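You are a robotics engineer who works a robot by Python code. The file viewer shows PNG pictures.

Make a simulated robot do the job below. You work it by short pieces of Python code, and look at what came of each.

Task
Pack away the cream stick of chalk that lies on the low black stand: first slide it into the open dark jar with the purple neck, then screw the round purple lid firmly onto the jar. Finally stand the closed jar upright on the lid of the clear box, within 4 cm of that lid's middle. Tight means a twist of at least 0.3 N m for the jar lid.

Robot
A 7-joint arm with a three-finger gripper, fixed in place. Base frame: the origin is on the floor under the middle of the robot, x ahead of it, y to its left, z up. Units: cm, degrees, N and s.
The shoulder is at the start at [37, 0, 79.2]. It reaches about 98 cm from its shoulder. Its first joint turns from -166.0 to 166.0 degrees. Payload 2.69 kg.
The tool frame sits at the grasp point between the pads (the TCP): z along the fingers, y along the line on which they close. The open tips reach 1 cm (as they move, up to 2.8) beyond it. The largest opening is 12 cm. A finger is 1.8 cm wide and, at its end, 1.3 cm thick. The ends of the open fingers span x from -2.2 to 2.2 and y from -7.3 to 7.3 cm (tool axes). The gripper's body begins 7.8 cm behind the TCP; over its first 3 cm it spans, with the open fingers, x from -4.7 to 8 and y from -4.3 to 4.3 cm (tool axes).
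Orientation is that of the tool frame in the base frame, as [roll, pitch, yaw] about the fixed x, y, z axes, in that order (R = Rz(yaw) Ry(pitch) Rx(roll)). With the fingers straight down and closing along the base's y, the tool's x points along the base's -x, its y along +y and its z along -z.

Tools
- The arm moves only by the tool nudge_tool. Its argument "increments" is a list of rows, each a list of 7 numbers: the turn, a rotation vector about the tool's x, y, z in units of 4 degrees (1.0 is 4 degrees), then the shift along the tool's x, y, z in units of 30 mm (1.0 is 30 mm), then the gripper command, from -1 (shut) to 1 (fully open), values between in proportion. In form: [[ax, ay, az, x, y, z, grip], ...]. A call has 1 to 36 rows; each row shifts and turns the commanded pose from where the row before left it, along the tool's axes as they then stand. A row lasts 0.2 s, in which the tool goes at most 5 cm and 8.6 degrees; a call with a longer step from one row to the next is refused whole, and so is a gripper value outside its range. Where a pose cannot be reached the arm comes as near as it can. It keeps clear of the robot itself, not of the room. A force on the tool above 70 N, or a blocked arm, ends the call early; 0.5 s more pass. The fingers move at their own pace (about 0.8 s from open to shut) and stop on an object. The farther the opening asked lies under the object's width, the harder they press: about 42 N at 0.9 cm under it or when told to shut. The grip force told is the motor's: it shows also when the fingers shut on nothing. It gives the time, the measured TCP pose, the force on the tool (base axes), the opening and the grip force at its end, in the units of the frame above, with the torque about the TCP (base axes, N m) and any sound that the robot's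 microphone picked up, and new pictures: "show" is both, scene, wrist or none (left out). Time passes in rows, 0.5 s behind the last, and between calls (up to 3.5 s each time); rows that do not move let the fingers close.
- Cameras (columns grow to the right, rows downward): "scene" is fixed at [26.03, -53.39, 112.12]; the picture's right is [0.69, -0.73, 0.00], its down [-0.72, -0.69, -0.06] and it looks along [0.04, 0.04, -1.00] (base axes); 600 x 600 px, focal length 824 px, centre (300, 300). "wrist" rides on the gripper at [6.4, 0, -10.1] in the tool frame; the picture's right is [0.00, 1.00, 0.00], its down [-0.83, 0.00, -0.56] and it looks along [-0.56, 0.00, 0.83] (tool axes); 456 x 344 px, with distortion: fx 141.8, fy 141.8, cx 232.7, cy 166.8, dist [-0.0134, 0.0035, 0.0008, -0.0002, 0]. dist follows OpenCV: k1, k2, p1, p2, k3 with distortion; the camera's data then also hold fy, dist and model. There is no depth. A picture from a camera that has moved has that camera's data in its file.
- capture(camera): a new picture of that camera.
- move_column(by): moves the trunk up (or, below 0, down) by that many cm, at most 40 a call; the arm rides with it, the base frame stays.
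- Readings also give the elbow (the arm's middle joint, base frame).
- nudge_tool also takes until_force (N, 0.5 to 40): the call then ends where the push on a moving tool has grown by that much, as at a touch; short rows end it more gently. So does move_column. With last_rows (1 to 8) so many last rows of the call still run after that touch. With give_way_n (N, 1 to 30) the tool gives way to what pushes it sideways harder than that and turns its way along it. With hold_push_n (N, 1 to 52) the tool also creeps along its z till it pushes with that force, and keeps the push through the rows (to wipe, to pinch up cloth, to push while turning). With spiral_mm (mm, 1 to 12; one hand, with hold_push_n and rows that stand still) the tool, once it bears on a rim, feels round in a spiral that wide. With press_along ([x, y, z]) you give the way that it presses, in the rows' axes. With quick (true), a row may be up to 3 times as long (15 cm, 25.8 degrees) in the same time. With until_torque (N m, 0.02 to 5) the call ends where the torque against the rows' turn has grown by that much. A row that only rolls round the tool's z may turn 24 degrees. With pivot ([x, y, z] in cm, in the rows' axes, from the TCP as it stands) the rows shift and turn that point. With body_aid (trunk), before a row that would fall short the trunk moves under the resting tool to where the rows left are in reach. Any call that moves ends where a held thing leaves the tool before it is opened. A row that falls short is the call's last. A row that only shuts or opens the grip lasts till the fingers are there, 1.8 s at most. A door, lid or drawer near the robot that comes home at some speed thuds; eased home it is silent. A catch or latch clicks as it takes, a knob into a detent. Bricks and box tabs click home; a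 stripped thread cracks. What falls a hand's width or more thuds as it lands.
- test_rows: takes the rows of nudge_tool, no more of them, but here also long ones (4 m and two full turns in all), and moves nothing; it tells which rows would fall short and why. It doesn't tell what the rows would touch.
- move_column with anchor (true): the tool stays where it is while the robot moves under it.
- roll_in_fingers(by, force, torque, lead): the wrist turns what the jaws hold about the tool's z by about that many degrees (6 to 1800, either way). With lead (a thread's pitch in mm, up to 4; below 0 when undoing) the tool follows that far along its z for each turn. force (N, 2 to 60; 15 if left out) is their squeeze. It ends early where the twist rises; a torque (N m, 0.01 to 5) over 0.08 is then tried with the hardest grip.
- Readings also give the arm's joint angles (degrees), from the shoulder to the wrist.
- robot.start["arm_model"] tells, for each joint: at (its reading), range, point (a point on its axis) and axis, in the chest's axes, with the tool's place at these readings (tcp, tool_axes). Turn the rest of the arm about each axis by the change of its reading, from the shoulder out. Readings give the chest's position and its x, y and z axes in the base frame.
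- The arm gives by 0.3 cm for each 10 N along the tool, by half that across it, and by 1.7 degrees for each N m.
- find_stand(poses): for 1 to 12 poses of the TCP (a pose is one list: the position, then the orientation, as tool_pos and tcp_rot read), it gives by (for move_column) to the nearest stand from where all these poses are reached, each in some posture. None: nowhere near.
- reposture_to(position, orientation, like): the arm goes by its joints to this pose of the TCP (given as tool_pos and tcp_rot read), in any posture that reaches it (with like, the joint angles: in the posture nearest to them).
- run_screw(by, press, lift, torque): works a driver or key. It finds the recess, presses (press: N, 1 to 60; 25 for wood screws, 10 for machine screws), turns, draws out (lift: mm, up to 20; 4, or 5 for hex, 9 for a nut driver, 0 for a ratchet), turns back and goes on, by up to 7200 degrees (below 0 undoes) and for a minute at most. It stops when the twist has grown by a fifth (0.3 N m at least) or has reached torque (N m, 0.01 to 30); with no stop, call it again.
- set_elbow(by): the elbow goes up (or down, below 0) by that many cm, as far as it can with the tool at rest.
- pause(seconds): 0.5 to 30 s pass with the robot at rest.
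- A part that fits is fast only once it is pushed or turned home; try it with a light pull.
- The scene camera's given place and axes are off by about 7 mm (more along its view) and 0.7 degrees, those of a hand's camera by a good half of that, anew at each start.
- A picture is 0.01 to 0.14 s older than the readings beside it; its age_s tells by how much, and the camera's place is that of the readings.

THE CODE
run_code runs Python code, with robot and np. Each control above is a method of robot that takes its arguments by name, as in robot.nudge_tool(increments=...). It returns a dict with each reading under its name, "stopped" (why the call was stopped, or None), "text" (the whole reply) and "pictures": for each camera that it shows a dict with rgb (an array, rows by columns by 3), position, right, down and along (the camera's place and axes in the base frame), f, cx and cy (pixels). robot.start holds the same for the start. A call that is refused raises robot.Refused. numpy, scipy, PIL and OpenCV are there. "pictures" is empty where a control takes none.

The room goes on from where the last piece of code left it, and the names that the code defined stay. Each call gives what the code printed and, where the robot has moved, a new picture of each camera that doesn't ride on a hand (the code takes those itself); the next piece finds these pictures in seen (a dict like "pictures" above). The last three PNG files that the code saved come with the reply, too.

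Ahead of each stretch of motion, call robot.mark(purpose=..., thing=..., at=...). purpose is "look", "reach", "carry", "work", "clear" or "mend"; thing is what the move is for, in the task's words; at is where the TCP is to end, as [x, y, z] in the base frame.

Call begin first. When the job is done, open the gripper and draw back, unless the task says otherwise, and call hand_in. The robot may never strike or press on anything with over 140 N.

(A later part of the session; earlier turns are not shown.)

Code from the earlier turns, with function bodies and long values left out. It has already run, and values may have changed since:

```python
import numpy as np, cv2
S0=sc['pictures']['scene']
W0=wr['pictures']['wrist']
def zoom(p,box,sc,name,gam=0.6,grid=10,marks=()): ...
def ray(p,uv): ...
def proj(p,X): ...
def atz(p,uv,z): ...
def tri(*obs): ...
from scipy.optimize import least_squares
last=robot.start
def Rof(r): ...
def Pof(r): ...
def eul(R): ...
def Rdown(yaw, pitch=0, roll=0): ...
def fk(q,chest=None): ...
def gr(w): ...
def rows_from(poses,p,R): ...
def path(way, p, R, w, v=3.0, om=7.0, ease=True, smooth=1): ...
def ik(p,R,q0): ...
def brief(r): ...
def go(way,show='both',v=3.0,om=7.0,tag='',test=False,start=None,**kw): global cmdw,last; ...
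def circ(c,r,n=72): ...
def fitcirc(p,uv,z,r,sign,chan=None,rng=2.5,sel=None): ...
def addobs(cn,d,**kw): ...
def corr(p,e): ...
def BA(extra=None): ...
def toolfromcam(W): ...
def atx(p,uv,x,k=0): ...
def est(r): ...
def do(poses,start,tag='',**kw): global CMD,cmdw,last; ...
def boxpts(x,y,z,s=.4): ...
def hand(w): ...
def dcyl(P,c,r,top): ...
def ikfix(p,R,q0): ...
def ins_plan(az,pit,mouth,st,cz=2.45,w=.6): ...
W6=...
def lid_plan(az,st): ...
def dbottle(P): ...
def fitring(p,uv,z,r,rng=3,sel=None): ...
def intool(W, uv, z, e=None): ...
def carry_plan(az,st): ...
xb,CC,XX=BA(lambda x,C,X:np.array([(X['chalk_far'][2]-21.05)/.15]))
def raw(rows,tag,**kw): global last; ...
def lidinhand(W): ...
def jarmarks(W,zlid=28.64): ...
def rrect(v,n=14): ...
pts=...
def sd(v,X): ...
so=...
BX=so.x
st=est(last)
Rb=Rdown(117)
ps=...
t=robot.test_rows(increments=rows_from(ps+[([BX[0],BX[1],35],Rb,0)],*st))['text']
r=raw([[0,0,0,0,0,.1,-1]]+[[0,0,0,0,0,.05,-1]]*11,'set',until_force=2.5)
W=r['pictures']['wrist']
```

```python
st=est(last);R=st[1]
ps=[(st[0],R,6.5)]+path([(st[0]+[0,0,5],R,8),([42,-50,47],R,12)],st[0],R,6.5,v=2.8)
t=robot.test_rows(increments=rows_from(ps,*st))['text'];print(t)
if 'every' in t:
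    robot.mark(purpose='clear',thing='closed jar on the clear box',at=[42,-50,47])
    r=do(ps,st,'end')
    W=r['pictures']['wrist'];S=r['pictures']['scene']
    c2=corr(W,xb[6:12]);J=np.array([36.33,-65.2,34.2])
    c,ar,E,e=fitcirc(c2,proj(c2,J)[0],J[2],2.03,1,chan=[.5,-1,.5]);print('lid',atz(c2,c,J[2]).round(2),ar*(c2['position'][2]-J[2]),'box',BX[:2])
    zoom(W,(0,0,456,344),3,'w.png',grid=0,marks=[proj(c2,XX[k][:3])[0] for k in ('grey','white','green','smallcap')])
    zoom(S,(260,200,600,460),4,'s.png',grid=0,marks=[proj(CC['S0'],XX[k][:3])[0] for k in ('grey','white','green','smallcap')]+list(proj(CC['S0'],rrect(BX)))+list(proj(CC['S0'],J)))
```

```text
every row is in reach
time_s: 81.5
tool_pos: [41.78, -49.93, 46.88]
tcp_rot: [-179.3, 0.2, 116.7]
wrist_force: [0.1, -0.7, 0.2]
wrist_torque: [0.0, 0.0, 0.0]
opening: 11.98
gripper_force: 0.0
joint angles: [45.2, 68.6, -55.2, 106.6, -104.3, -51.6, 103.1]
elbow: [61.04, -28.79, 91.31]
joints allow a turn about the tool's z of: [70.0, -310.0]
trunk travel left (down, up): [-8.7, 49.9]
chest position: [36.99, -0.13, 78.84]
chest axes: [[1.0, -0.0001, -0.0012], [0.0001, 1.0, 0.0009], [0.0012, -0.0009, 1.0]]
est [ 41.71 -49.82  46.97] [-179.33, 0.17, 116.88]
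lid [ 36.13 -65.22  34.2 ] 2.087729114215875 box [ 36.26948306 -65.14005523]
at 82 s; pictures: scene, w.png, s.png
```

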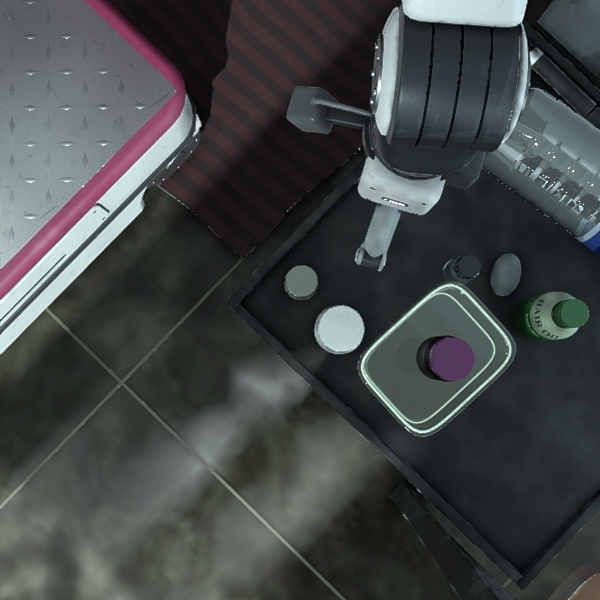

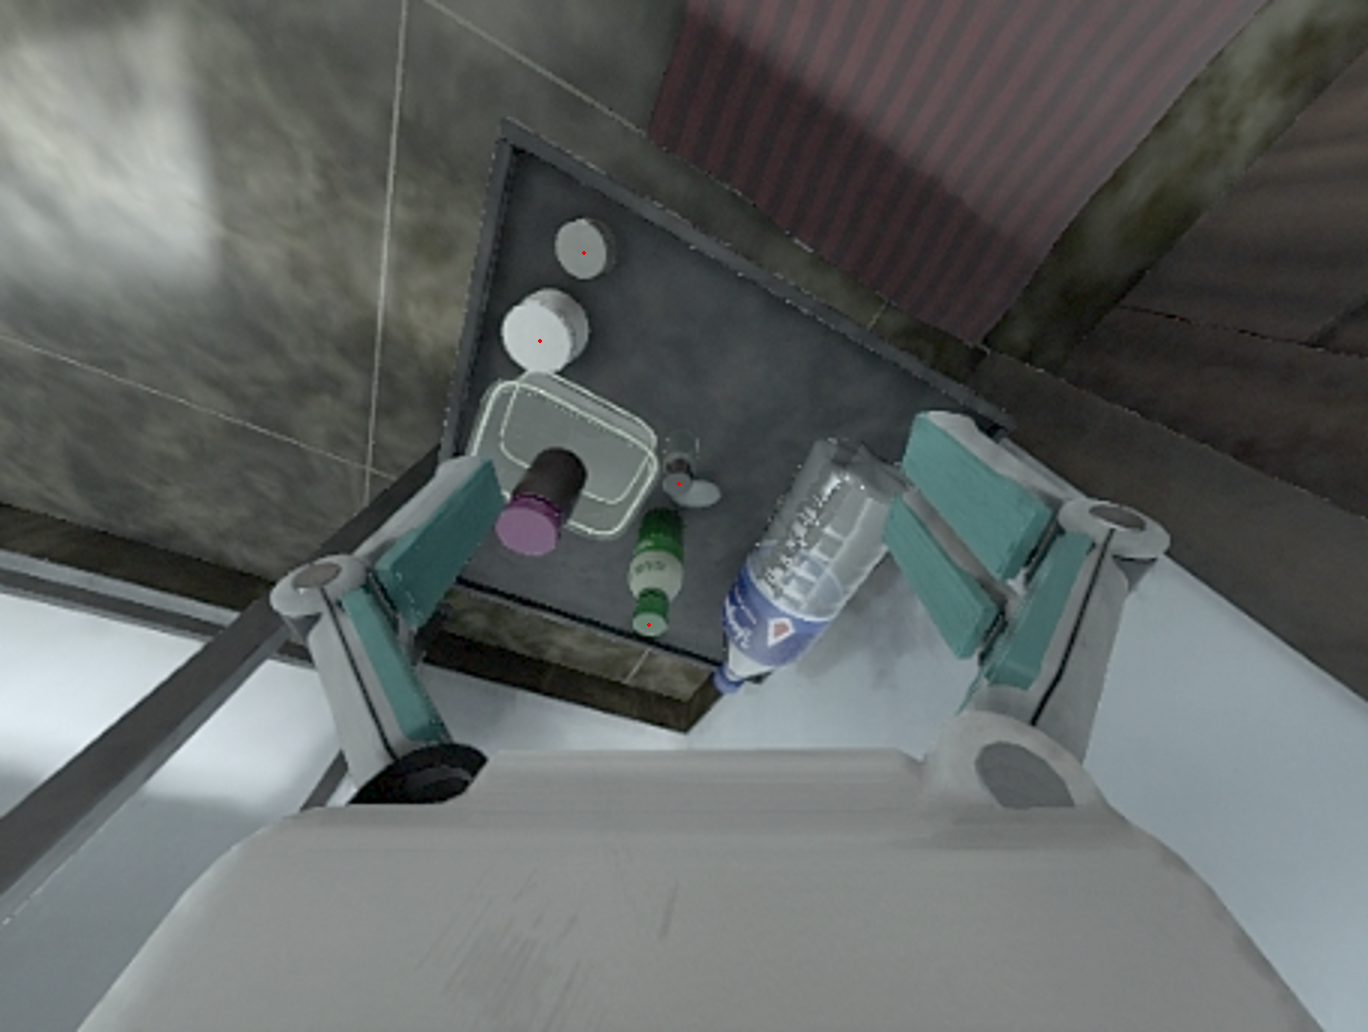

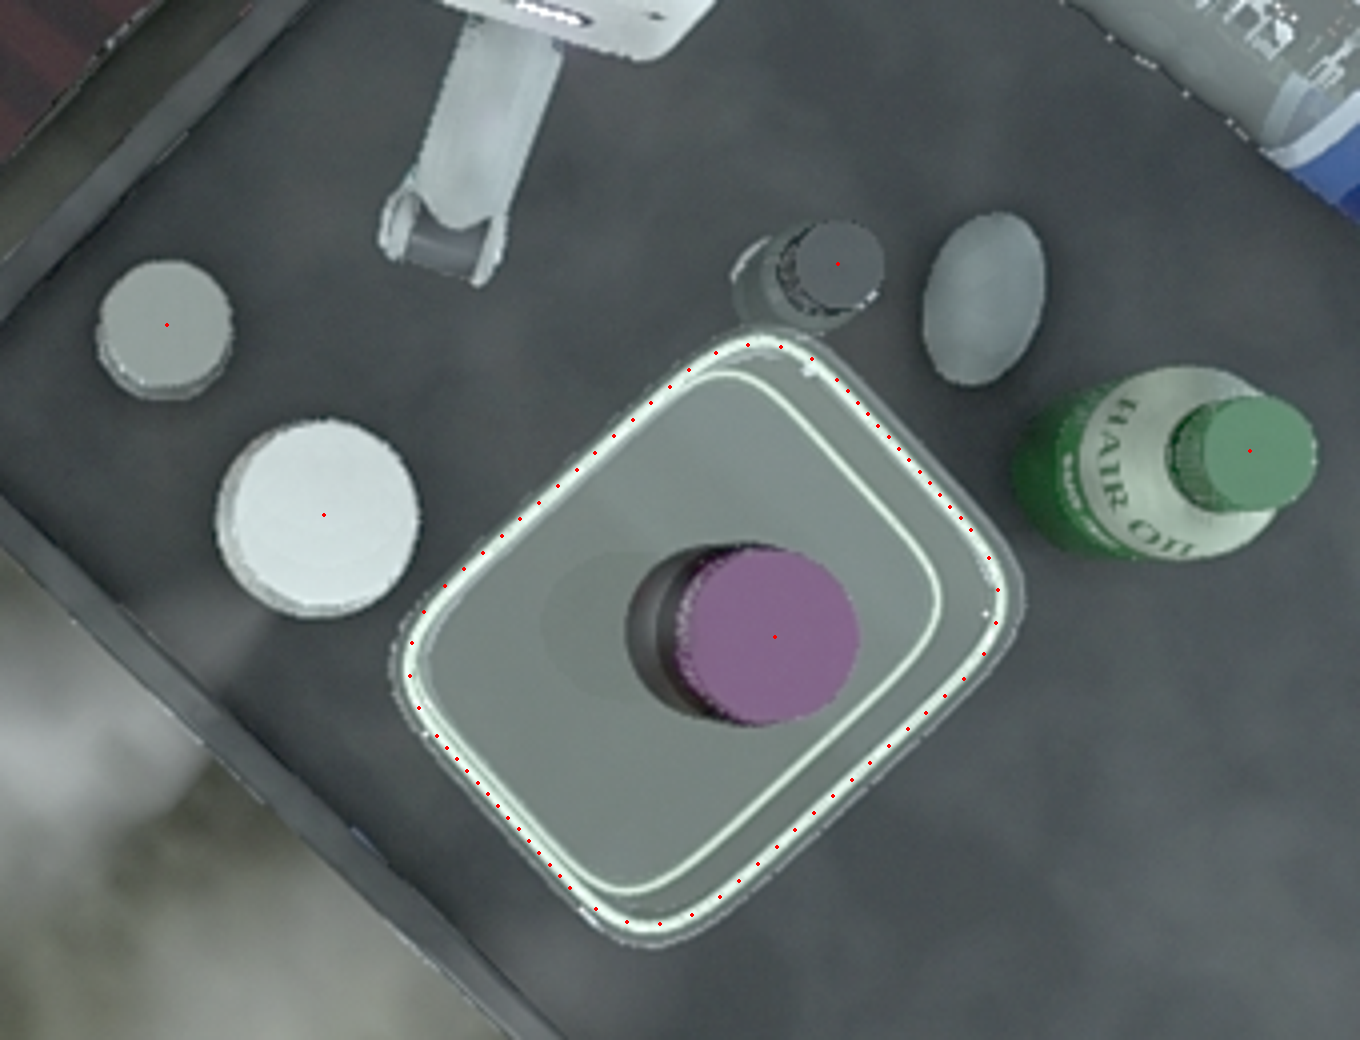

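Request:
hand_in()

```text
Handed in.
```

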